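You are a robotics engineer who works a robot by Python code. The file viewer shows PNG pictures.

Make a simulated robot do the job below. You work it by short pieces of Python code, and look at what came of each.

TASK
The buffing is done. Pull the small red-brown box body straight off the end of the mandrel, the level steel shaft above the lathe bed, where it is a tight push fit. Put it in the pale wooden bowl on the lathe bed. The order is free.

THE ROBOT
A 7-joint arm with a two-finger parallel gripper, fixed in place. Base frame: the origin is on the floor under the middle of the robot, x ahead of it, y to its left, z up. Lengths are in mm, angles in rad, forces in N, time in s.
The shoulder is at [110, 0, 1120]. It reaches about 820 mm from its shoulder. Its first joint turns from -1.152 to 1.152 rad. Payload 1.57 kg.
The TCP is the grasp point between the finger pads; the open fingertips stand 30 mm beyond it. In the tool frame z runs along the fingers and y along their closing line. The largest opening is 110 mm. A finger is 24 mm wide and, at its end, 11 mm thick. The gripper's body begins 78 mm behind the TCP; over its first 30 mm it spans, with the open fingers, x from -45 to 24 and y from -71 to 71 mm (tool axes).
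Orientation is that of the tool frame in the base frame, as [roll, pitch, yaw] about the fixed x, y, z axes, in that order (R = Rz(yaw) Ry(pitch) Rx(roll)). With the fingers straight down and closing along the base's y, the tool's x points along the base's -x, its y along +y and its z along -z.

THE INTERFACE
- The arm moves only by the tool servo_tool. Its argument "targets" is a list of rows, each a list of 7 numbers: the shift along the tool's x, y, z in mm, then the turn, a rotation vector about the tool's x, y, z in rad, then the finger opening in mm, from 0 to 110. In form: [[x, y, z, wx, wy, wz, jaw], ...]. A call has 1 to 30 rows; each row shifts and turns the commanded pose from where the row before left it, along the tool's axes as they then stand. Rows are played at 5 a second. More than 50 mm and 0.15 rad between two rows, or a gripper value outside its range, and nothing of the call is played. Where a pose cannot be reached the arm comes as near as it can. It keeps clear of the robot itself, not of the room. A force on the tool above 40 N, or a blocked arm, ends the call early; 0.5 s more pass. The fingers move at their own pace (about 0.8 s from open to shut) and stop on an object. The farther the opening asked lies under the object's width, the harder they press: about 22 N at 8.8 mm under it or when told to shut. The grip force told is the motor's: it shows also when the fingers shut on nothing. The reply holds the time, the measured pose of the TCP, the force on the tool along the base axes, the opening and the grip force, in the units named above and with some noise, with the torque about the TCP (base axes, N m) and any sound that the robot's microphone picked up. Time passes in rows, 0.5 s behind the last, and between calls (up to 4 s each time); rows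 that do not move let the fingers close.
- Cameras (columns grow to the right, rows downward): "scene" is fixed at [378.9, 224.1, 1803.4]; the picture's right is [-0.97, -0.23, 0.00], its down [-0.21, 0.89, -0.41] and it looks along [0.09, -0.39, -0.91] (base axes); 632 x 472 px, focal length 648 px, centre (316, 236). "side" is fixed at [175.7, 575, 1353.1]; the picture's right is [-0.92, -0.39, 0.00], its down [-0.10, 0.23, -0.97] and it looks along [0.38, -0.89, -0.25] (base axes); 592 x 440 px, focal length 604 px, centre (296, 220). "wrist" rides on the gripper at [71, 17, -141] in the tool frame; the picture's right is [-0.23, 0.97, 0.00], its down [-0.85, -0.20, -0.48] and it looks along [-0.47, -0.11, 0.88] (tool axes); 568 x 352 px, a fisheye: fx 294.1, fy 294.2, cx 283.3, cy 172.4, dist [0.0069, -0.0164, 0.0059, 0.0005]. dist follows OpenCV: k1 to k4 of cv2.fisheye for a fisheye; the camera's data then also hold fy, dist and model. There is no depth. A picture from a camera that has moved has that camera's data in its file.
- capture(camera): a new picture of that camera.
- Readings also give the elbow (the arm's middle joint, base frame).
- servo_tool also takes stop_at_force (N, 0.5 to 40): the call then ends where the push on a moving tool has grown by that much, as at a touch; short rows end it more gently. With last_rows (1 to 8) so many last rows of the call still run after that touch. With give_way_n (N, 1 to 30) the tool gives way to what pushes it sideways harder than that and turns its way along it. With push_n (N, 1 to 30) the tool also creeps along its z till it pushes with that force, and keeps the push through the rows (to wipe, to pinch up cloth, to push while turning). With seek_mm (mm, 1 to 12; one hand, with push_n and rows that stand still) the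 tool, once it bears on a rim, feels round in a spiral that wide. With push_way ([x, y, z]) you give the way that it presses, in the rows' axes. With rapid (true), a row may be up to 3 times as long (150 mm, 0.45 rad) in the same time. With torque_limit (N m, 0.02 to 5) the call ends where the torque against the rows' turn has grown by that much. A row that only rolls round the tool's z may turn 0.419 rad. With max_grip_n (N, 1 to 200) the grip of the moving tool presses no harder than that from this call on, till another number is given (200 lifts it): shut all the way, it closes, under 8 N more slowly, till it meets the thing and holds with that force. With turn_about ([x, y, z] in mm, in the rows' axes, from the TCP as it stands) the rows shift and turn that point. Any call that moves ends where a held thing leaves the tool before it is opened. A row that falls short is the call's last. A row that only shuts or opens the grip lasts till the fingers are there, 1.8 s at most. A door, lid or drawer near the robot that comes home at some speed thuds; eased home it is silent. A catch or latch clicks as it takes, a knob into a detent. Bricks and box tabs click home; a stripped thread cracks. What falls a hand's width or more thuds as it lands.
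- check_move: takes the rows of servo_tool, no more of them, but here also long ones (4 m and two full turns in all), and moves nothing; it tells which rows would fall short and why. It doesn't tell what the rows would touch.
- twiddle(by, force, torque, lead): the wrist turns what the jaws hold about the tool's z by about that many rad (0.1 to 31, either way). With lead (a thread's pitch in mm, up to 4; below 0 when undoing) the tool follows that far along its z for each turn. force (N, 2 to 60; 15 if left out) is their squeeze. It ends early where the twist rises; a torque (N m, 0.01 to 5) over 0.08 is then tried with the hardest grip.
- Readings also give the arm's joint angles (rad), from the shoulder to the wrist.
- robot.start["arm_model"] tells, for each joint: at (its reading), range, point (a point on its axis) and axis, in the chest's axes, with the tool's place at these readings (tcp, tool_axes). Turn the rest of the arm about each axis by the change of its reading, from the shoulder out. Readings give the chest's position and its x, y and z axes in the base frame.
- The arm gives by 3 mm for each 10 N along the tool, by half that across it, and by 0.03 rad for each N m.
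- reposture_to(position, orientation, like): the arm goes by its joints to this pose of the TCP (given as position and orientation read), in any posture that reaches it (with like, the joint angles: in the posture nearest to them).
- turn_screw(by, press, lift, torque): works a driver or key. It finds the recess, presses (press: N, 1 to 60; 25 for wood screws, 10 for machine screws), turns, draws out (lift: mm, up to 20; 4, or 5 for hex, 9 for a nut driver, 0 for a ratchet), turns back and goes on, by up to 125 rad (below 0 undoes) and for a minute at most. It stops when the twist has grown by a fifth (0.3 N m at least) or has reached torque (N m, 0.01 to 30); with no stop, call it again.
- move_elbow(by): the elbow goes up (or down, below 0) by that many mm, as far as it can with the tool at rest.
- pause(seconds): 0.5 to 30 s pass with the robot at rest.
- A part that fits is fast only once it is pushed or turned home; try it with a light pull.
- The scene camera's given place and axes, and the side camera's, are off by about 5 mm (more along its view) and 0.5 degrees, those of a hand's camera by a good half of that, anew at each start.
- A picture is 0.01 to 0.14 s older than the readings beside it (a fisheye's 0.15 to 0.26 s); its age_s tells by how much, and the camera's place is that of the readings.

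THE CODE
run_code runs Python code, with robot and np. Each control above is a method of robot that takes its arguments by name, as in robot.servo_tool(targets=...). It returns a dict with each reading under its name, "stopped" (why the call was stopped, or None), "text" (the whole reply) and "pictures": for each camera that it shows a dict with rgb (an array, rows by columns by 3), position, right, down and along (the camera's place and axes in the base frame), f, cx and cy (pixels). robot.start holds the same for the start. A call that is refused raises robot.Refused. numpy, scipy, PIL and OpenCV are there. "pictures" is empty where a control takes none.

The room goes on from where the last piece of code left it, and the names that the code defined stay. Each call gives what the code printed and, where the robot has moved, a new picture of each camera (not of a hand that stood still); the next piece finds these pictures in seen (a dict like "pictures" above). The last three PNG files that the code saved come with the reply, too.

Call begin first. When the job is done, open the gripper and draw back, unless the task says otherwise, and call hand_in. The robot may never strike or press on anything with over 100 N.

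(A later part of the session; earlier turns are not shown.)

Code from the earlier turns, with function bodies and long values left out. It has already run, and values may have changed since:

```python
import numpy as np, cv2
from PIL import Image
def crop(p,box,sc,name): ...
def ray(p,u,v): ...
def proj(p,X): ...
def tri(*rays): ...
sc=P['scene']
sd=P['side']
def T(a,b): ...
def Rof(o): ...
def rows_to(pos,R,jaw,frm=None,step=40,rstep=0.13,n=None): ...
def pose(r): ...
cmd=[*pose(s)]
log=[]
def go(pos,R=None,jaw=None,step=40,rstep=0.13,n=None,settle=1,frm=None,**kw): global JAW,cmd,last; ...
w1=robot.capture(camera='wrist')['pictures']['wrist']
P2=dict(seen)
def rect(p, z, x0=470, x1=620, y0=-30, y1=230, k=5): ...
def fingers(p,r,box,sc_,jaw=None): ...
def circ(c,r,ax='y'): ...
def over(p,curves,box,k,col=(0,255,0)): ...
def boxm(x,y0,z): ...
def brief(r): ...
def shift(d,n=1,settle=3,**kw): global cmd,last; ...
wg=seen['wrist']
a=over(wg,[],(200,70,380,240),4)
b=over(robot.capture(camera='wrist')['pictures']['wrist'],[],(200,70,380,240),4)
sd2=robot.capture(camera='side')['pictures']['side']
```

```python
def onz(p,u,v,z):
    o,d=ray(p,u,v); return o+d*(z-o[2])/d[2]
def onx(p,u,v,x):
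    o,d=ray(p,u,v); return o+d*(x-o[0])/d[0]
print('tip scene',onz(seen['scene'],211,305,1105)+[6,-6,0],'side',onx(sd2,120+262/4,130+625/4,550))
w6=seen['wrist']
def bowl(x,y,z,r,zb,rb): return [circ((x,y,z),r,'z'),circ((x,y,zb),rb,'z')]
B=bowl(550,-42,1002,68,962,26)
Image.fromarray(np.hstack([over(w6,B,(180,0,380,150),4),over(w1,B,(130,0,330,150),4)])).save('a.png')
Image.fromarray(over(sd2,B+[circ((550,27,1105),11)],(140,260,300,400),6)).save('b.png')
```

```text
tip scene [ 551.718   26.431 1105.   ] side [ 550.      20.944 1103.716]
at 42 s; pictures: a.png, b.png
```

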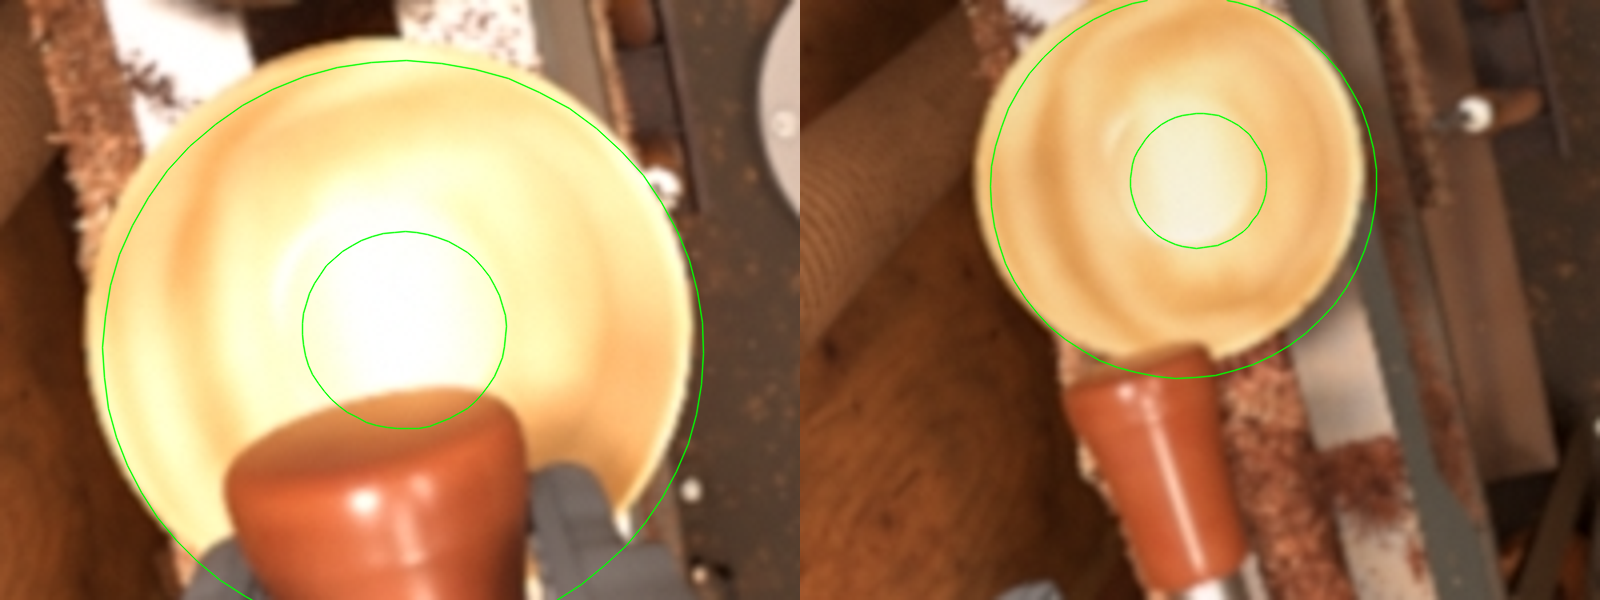

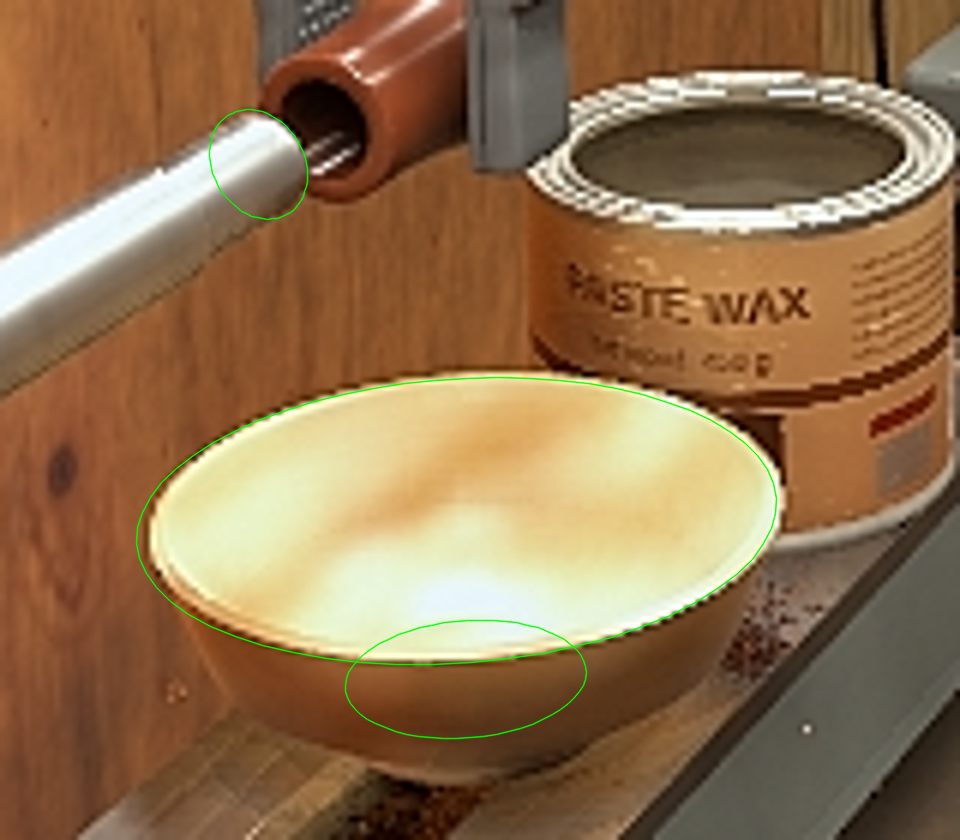

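```python
r=shift([1.5,-19.5,0],n=4,settle=2)
r=shift([0,0,-50],n=8,settle=2,stop_at_force=5)
if not r['stopped']: r=shift([0,0,-45],n=8,settle=3,stop_at_force=4)
print(cmd[0])
sd2=robot.capture(camera='side')['pictures']['side']
Image.fromarray(over(sd2,[],(120,170,320,410),4)).save('b.png')
```

```text
43.5 pos [551.1, -48.4, 1120.6] ori [3.139, 0.004, -1.568] F [0.12, -0.04, -0.42] [-0.1, 0.6, 0.4] T [0.04, -0.02, 0.03] open 38.0 grip 21.8 stop None {}
46.1 pos [551.5, -47.1, 1070.6] ori [3.139, 0.004, -1.568] F [-0.03, 0.36, -0.18] [-0.3, -1.5, 0.2] T [0.04, -0.02, 0.02] open 38.0 grip 22.1 stop None {}
48.6 pos [550.5, -47.7, 1025.4] ori [3.139, 0.002, -1.568] F [0.32, 0.34, -0.15] [-0.6, -0.1, 0.1] T [-0.03, 0.02, -0.02] open 38.0 grip 21.9 stop None {}
[ 551.3  -47.5 1024.5]
at 49 s; pictures: scene, wrist, side, b.png
```

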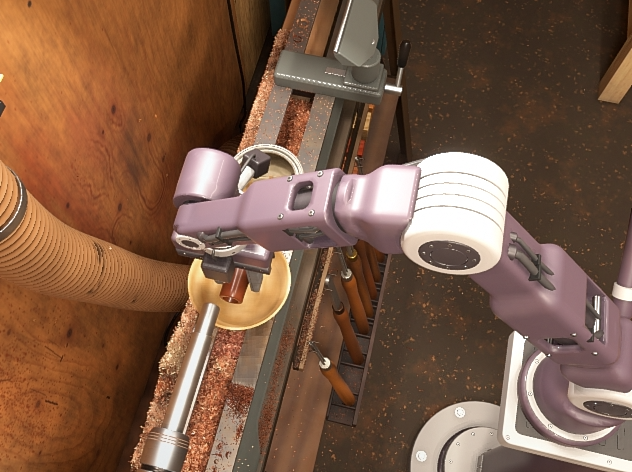

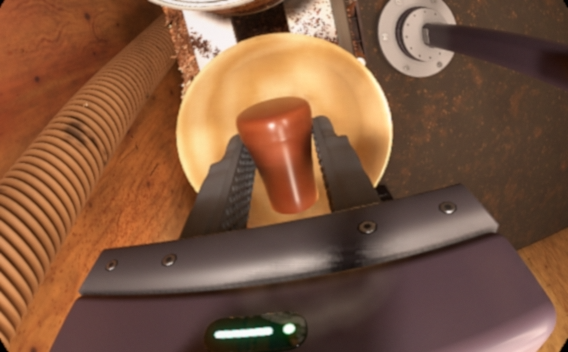

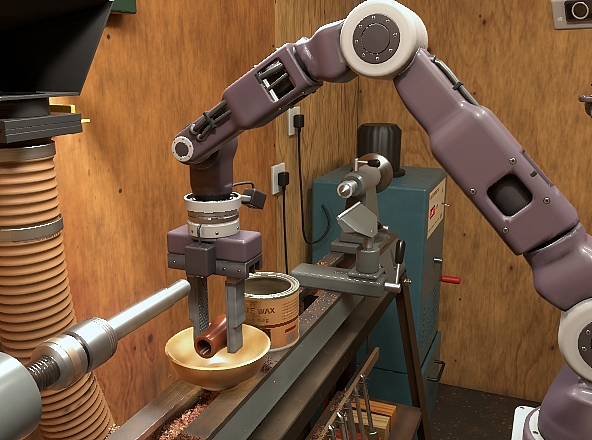

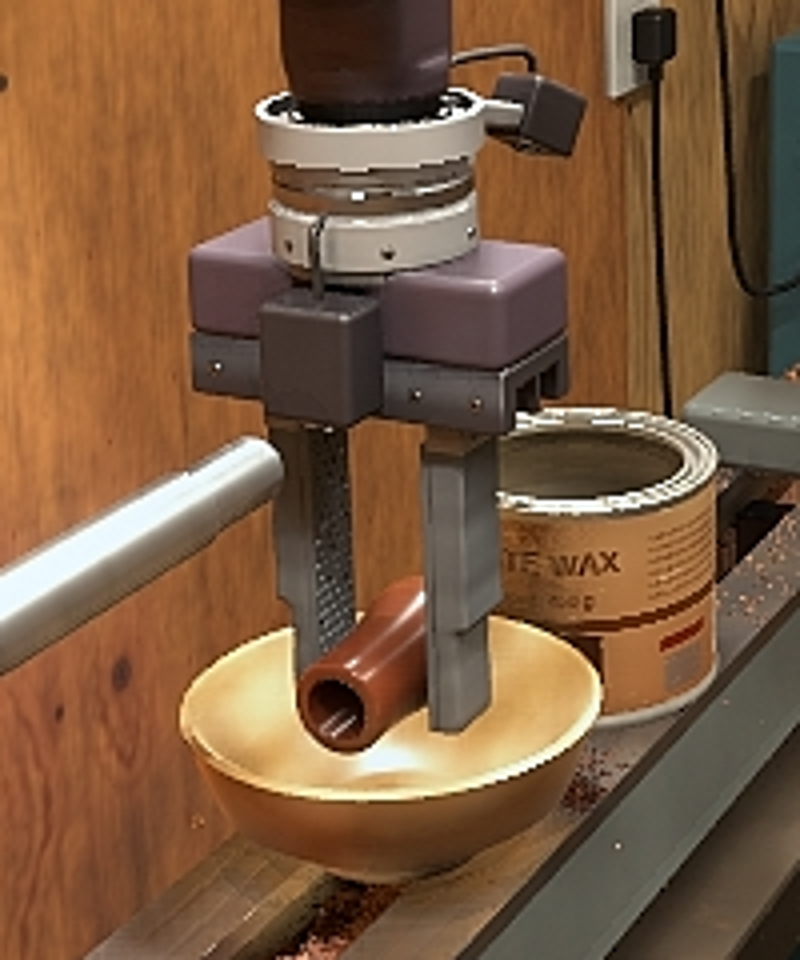

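```python
r=shift([0,0,-36],n=27,settle=2,stop_at_force=2)
print(r['text'])
r=robot.pause(seconds=0.8);brief(r)
sd2=robot.capture(camera='side')['pictures']['side']
Image.fromarray(over(sd2,[],(120,170,320,410),4)).save('b.png')
```

```text
54.4 pos [551.3, -46.7, 994.1] ori [3.139, 0.002, -1.568] F None [0.3, -0.3, -0.1] T [-0.01, -0.02, 0.01] open 38.0 grip 22.4 stop stopped in row 26: the force on the tool changed by as much as was asked; the commanded pose now lies on the row's line, as far along as the tool got {}
time_s: 54.4
position: [551.3, -46.7, 994.1]
orientation: [3.139, 0.002, -1.568]
ft_force: [0.3, -0.3, -0.1]
torque: [-0.01, -0.02, 0.01]
opening: 38.0
gripper_force: 22.4
joint angles: [0.045, 0.686, 0.068, 1.566, -0.054, 0.894, -1.532]
elbow: [345.6, -6.8, 1366.2]
joints allow a turn about the tool's z of: [5.236, -2.269]
chest position: [109.5, 0.2, 1121.9]
chest axes: [[1.0, 0.0, 0.0], [0.0, 1.0, 0.0], [0.0, 0.0, 1.0]]
stopped in row 26: the force on the tool changed by as much as was asked; the commanded pose now lies on the row's line, as far along as the tool got
55.2 pos [551.3, -46.7, 994.1] ori [3.139, 0.002, -1.568] F [0.3, -0.01, 0.4] [-0.2, 1.4, 1.0] T [-0.01, 0.01, -0.05] open 38.0 grip 22.2 stop None {}
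at 55 s; pictures: scene, wrist, side, b.png
```

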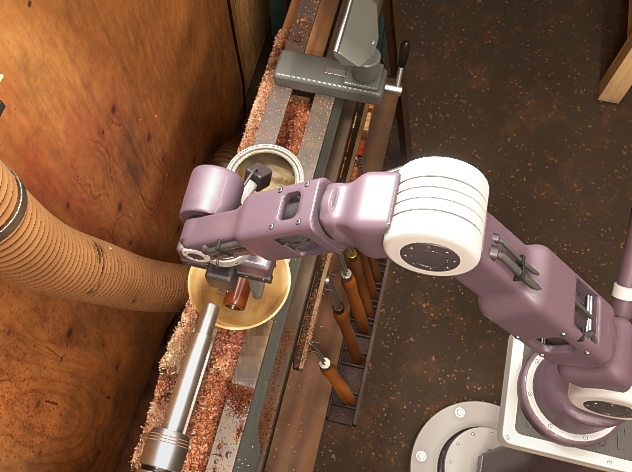

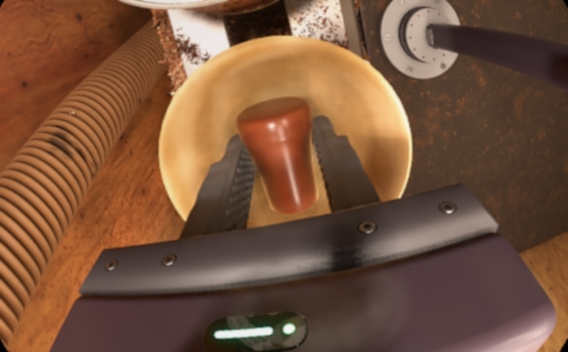

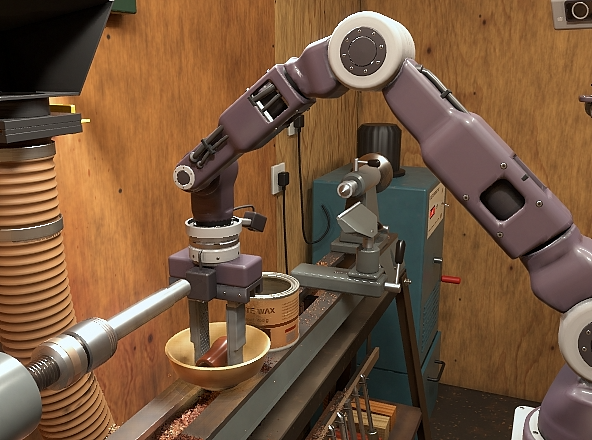

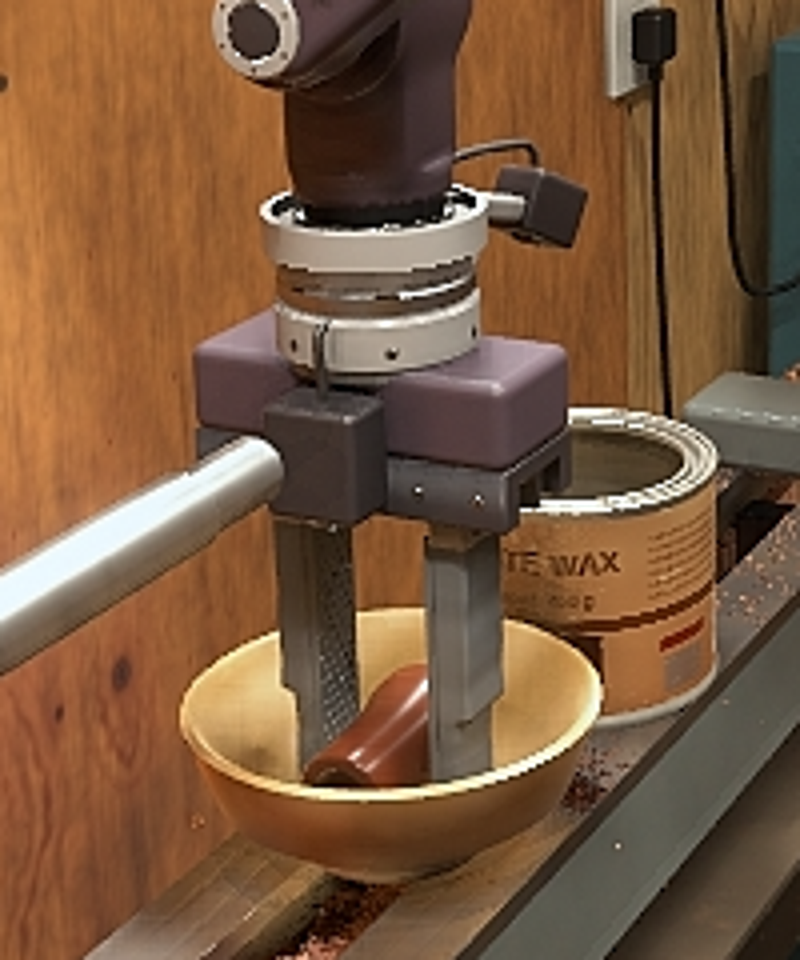

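```python
r=shift([0,0,-1.5],n=3,settle=4,stop_at_force=4)
r=robot.pause(seconds=0.8);brief(r)
```

```text
56.7 pos [551.4, -46.6, 994.0] ori [3.139, -0.001, -1.567] F [-0.33, -0.12, 2.38] [0.7, 0.3, 1.8] T [-0.04, -0.01, 0.03] open 38.0 grip 22.4 stop None {}
57.5 pos [551.4, -46.7, 993.9] ori [3.139, -0.001, -1.567] F [0.28, 0.29, 2.57] [0.0, 0.8, 3.4] T [-0.07, -0.02, 0.01] open 38.0 grip 21.9 stop None {}
at 58 s; pictures: scene, wrist, side
```

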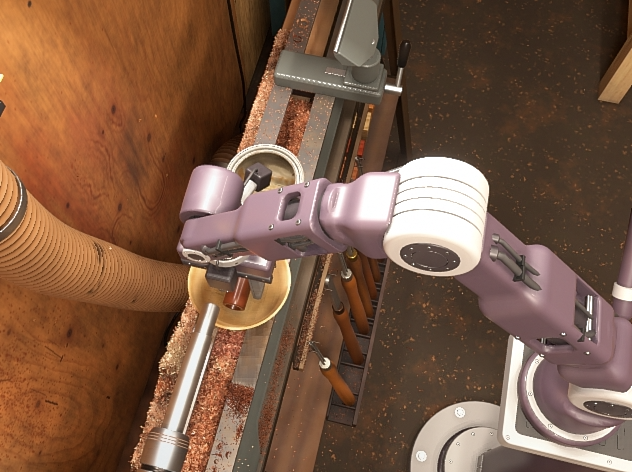

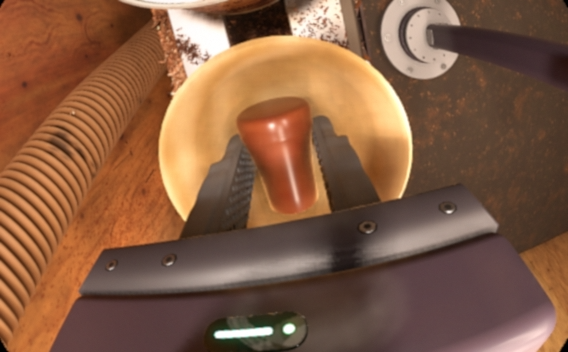

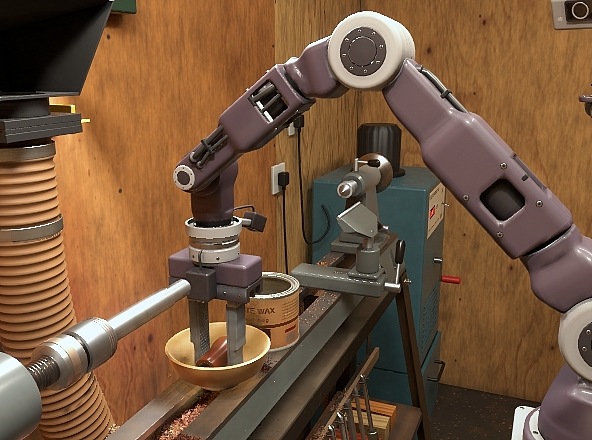

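```python
r=shift([0,0,1.5],n=1,settle=2)
JAW=47
r=shift([0,0,0],n=1,settle=6)
r=shift([0,0,10],n=4,settle=1)
JAW=54
r=shift([0,0,0],n=1,settle=3)
r=shift([0,0,35],n=7,settle=3,stop_at_force=5)
```

```text
58.2 pos [551.3, -46.7, 994.0] ori [3.139, 0.001, -1.567] F [0.14, 0.21, 0.75] [-0.6, 0.3, 0.4] T [-0.03, -0.03, 0.0] open 38.0 grip 22.0 stop None {}
60.0 pos [551.3, -46.7, 994.0] ori [3.139, 0.001, -1.567] F [0.06, 0.13, 0.33] [0.2, -0.8, 0.6] T [0.0, 0.02, 0.0] open 46.8 grip 0.0 stop None {}
61.1 pos [551.1, -48.3, 1004.7] ori [3.139, 0.001, -1.567] F None [-0.5, 0.7, 0.8] T [0.0, 0.03, 0.01] open 46.8 grip 0.1 stop None {}
62.3 pos [551.1, -48.3, 1004.7] ori [3.139, 0.001, -1.567] F [0.03, 0.19, -0.1] [0.5, 0.0, -0.4] T [0.01, 0.02, -0.01] open 54.2 grip 0.0 stop None {}
64.5 pos [552.3, -46.2, 1040.3] ori [3.139, 0.001, -1.567] F [0.04, -0.3, 0.09] [0.1, 0.5, 0.4] T [0.03, -0.01, 0.04] open 54.2 grip 0.2 stop None {}
at 65 s; pictures: scene, wrist, side
```

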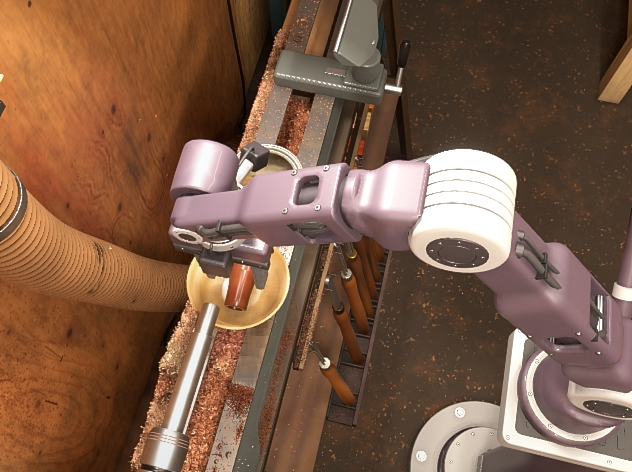

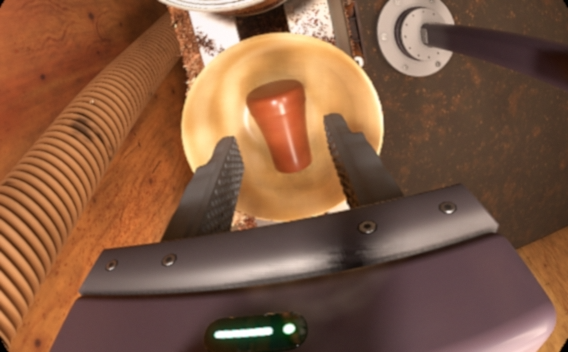

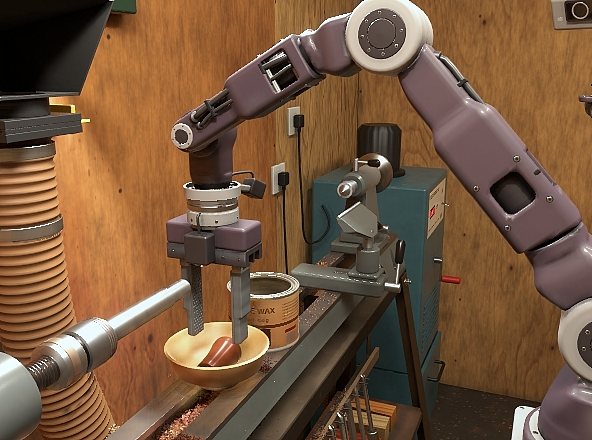

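```python
r=shift([0,0,190],n=10,settle=1)
r=go([380,-10,1290],jaw=110,step=25,settle=3)
robot.pause(seconds=3)
e1=robot.capture(camera='scene')['pictures']['scene'];e2=robot.capture(camera='side')['pictures']['side']
Image.fromarray(np.hstack([over(sc,[],(160,130,320,360),4),over(e1,[],(160,130,320,360),4)])).save('a.png')
Image.fromarray(np.hstack([over(sd,[],(130,250,320,410),4),over(e2,[],(130,250,320,410),4)])).save('b.png')
```

```text
67.0 pos [550.3, -48.7, 1230.0] ori [3.14, 0.003, -1.567] F None [-0.4, -0.2, -0.8] T [0.0, -0.01, 0.0] open 54.2 grip 0.1 stop None {}
time_s: 69.3
position: [380.4, -9.7, 1288.8]
orientation: [3.138, -0.001, -1.569]
ft_force: [0.1, 0.1, 0.2]
mean force: [-0.54, 0.33, -0.08]
torque: [0.02, 0.02, -0.02]
opening: 109.8
gripper_force: 0.0
joint angles: [0.033, 0.017, 0.175, 1.375, -0.003, 1.754, -1.433]
elbow: [144.3, 3.8, 1460.9]
joints allow a turn about the tool's z of: [4.363, -1.571]
chest position: [109.5, 0.2, 1121.9]
chest axes: [[1.0, 0.0, 0.0], [0.0, 1.0, 0.0], [0.0, 0.0, 1.0]]
at 72 s; pictures: scene, wrist, side, a.png, b.png
```

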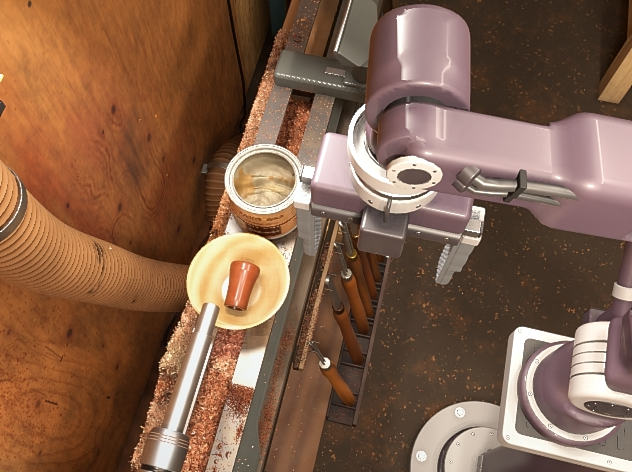

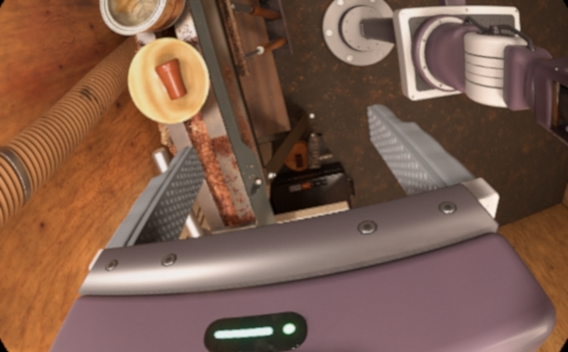

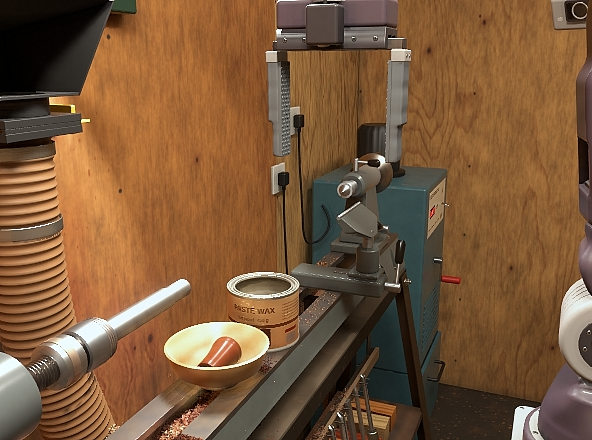

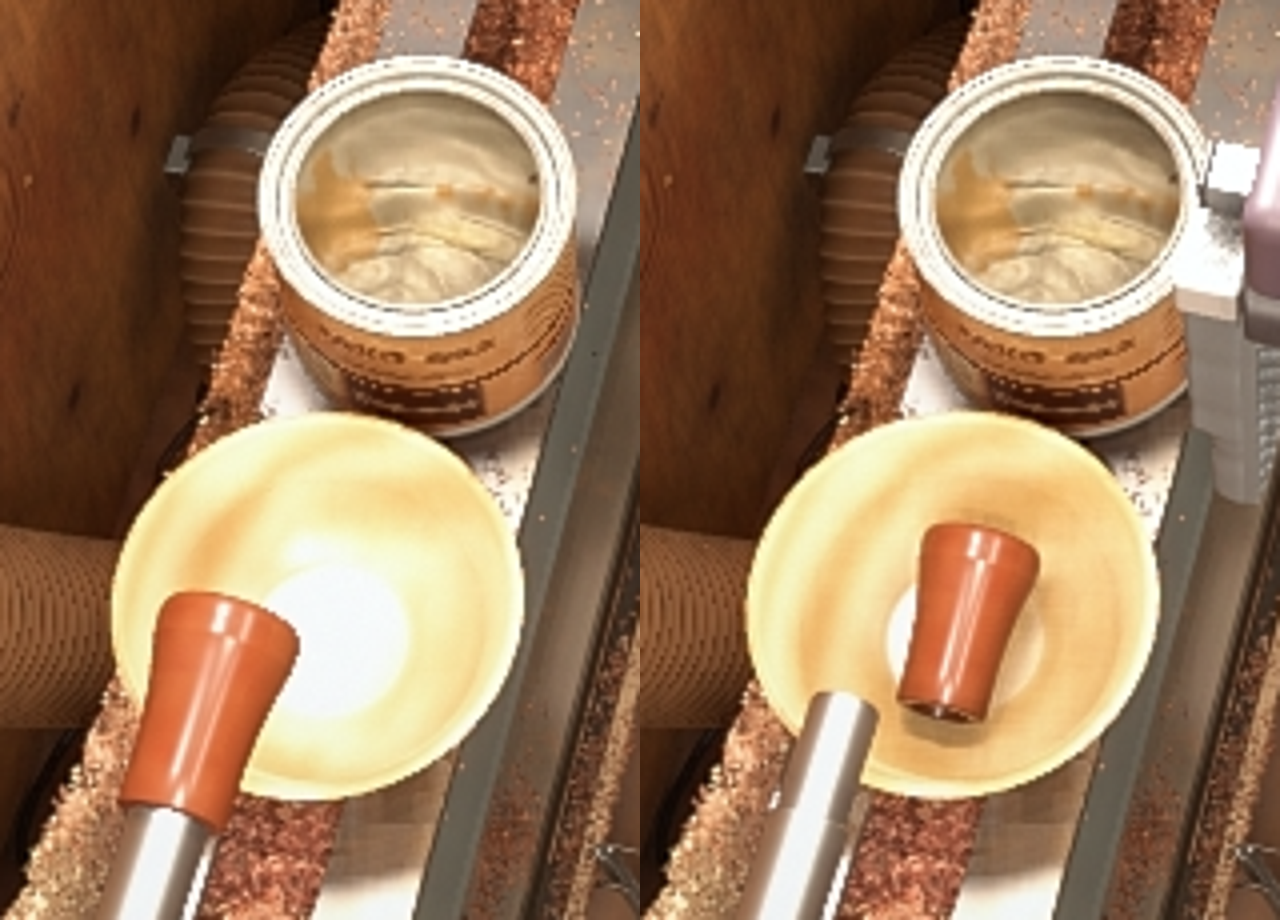

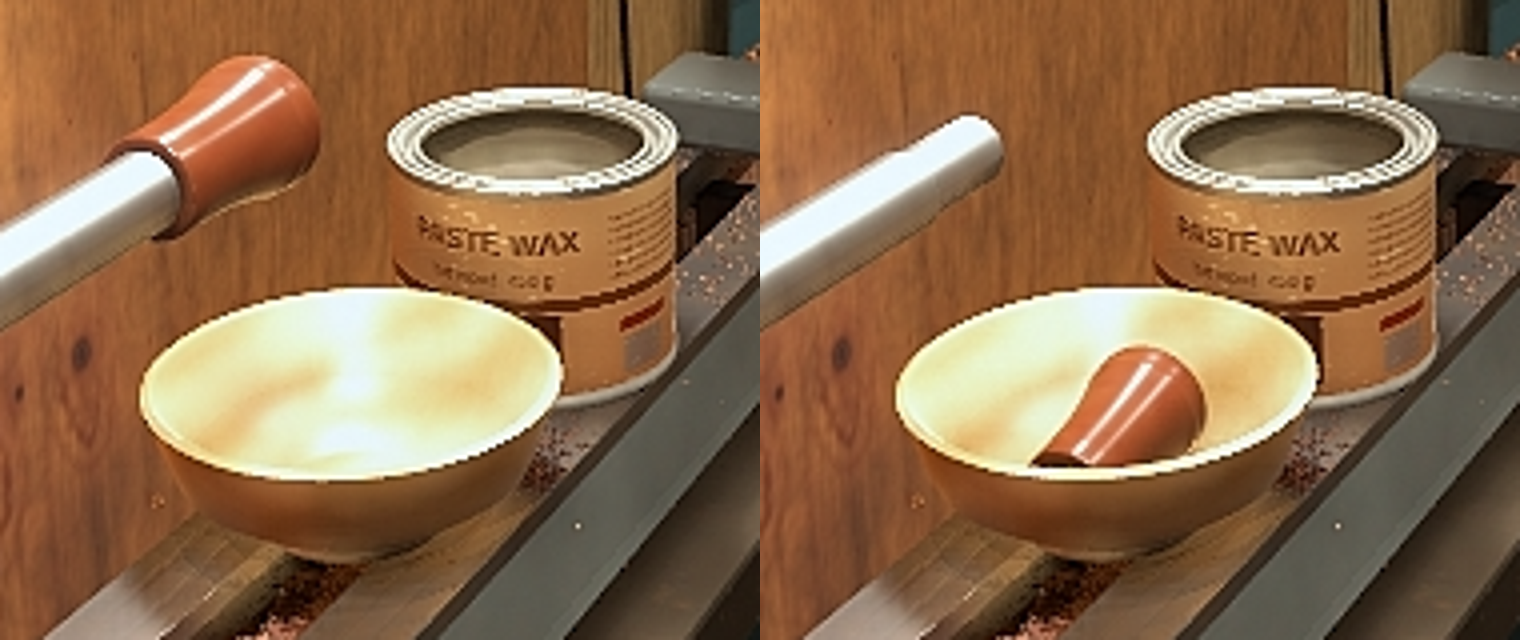

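```python
def plan(p,c,z=985,k=3):
    im=rect(p,z,c[0]-80,c[0]+80,c[1]-80,c[1]+80,k).astype(float)
    g=im[...,2]+im[...,1]
    lo,hi=np.percentile(g[120:360,120:360],[12,95])
    return np.clip((g-lo+30)/(hi-lo+30)*255,0,255).astype(np.uint8)
pics=[(sc,(545,-38)),(P2['scene'],(545,-38)),(e1,(545,-38)),(w1,(552,-46)),(w6,(552,-46)),(log[-3]['pictures']['wrist'],(552,-46))]
ims=[plan(p,c) for p,c in pics]
Image.fromarray(np.vstack([np.hstack(ims[:3]),np.hstack(ims[3:])])).save('a.png')
pl=[r['pictures']['wrist'] for r in log[-11:-2] if r['pictures']]
ims=[rect(p,985,472,632,-126,34,2) for p in pl]+[rect(seen['wrist'],985,472,632,-126,34,2)]
while len(ims)%5: ims.append(ims[-1]*0)
Image.fromarray(np.vstack([np.hstack(ims[i:i+5]) for i in range(0,len(ims),5)])).save('b.png')
```

```text
Traceback (most recent call last):
  File "code22", line 6, in <module>
    pics=[(sc,(545,-38)),(P2['scene'],(545,-38)),(e1,(545,-38)),(w1,(552,-46)),(w6,(552,-46)),(log[-3]['pictures']['wrist'],(552,-46))]
                                                                                               ~~~~~~~~~~~~~~~~~~~^^^^^^^^^
KeyError: 'wrist'
at 72 s; pictures: none, as the robot has not moved
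```

```python
pics=[(sc,(545,-38)),(P2['scene'],(545,-38)),(e1,(545,-38)),(w1,(552,-46)),(w6,(552,-46)),(seen['wrist'],(552,-46))]
ims=[plan(p,c) for p,c in pics]
Image.fromarray(np.vstack([np.hstack(ims[:3]),np.hstack(ims[3:])])).save('a.png')
ims=[rect(p,985,c[0]-80,c[0]+80,c[1]-80,c[1]+80,3) for p,c in pics]
Image.fromarray(np.vstack([np.hstack(ims[:3]),np.hstack(ims[3:])])).save('b.png')
```

```text
at 72 s; pictures: a.png, b.png
```

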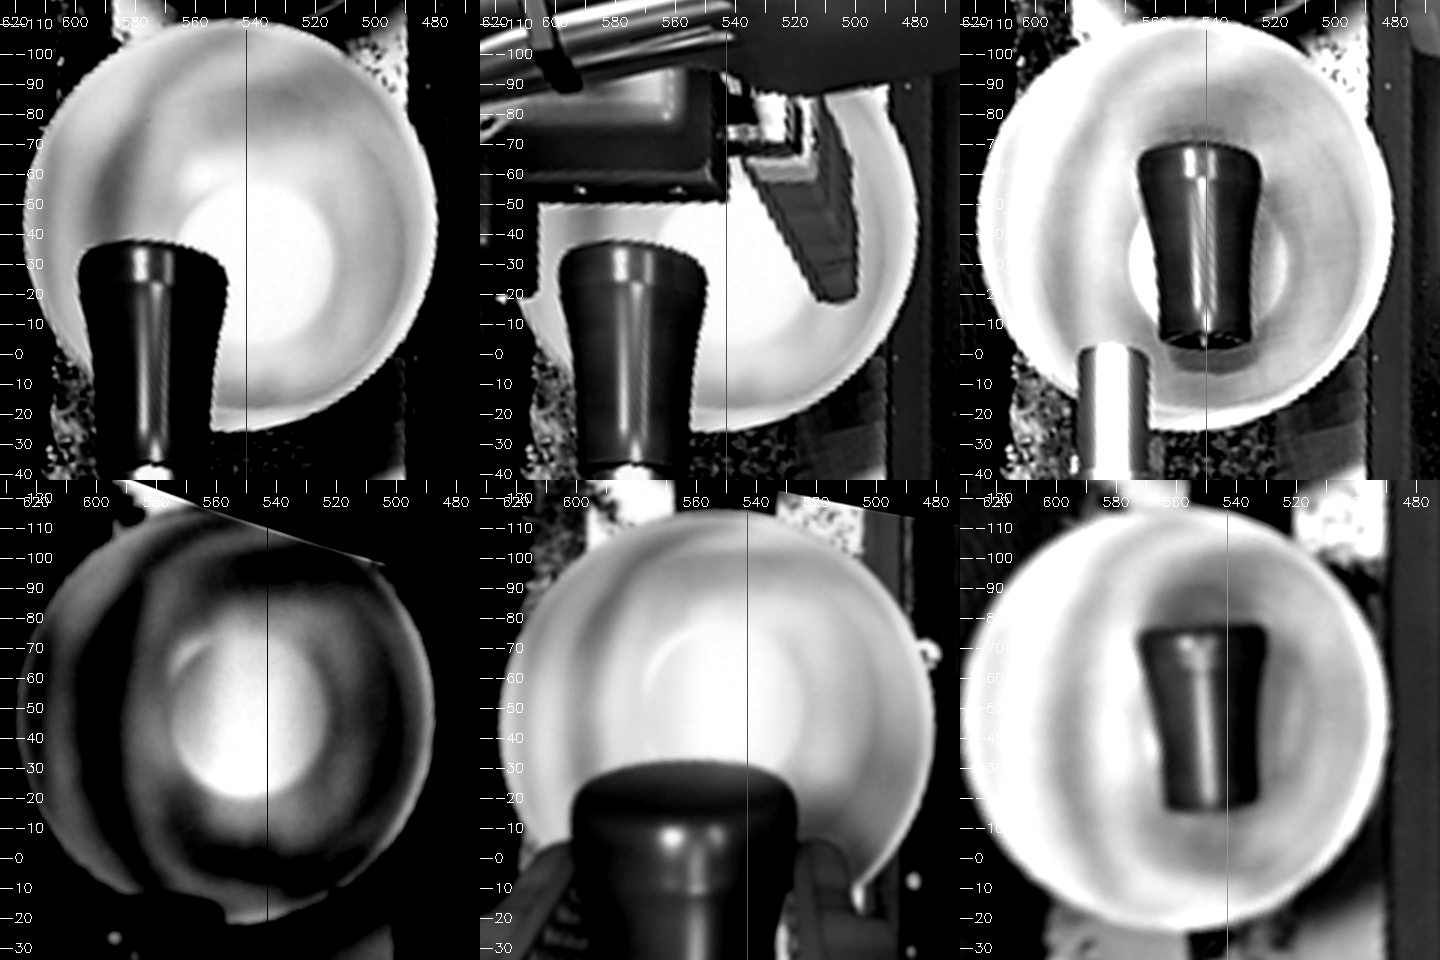

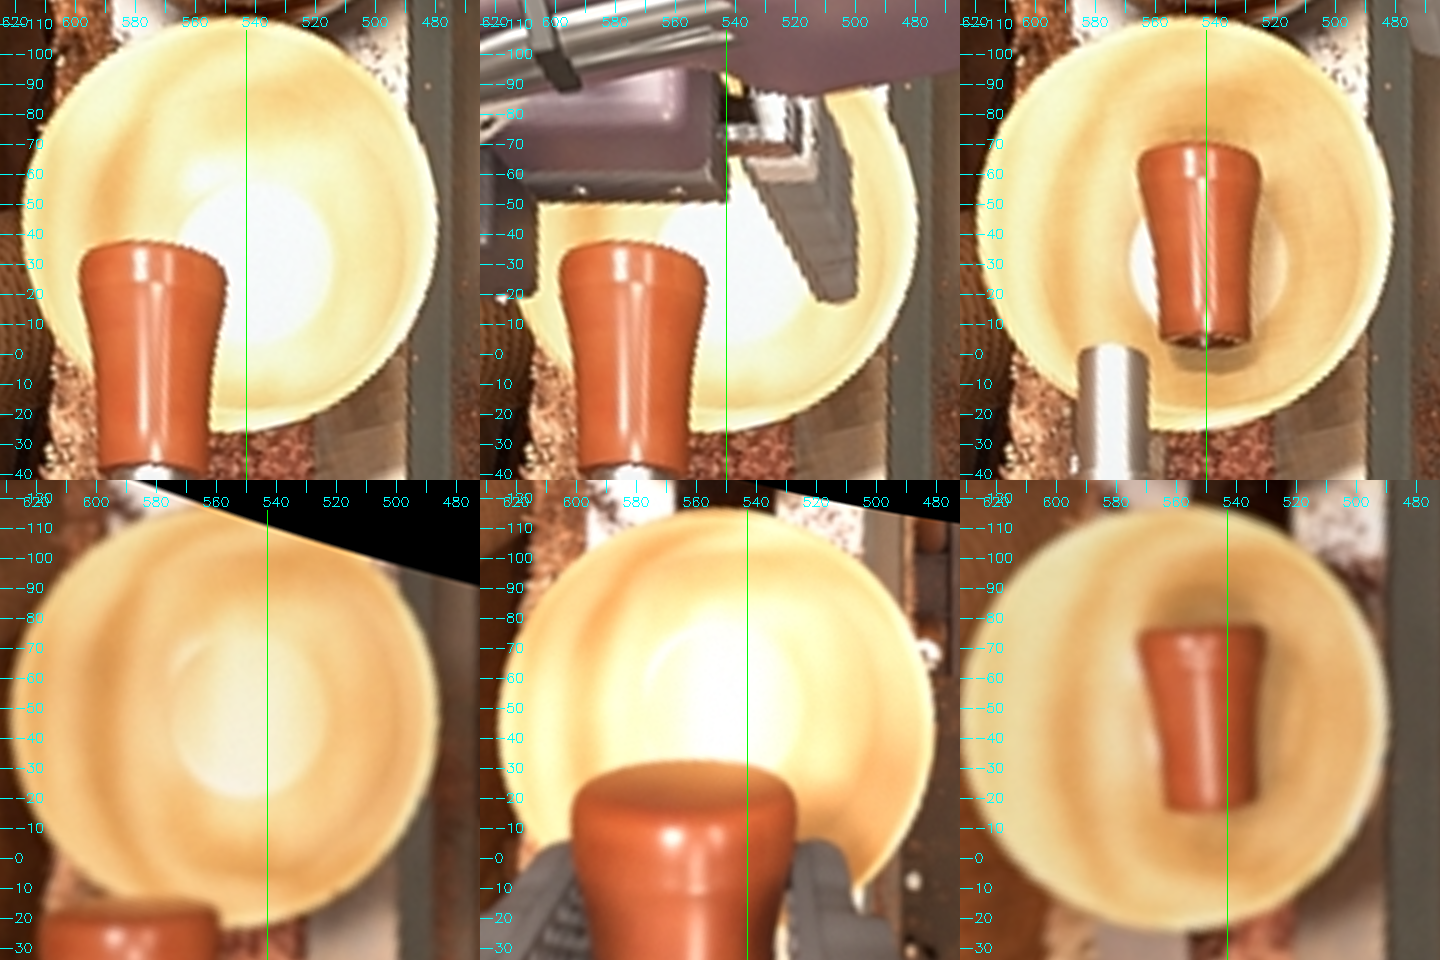

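Request:
hand_in()

```text
Handed in.
```

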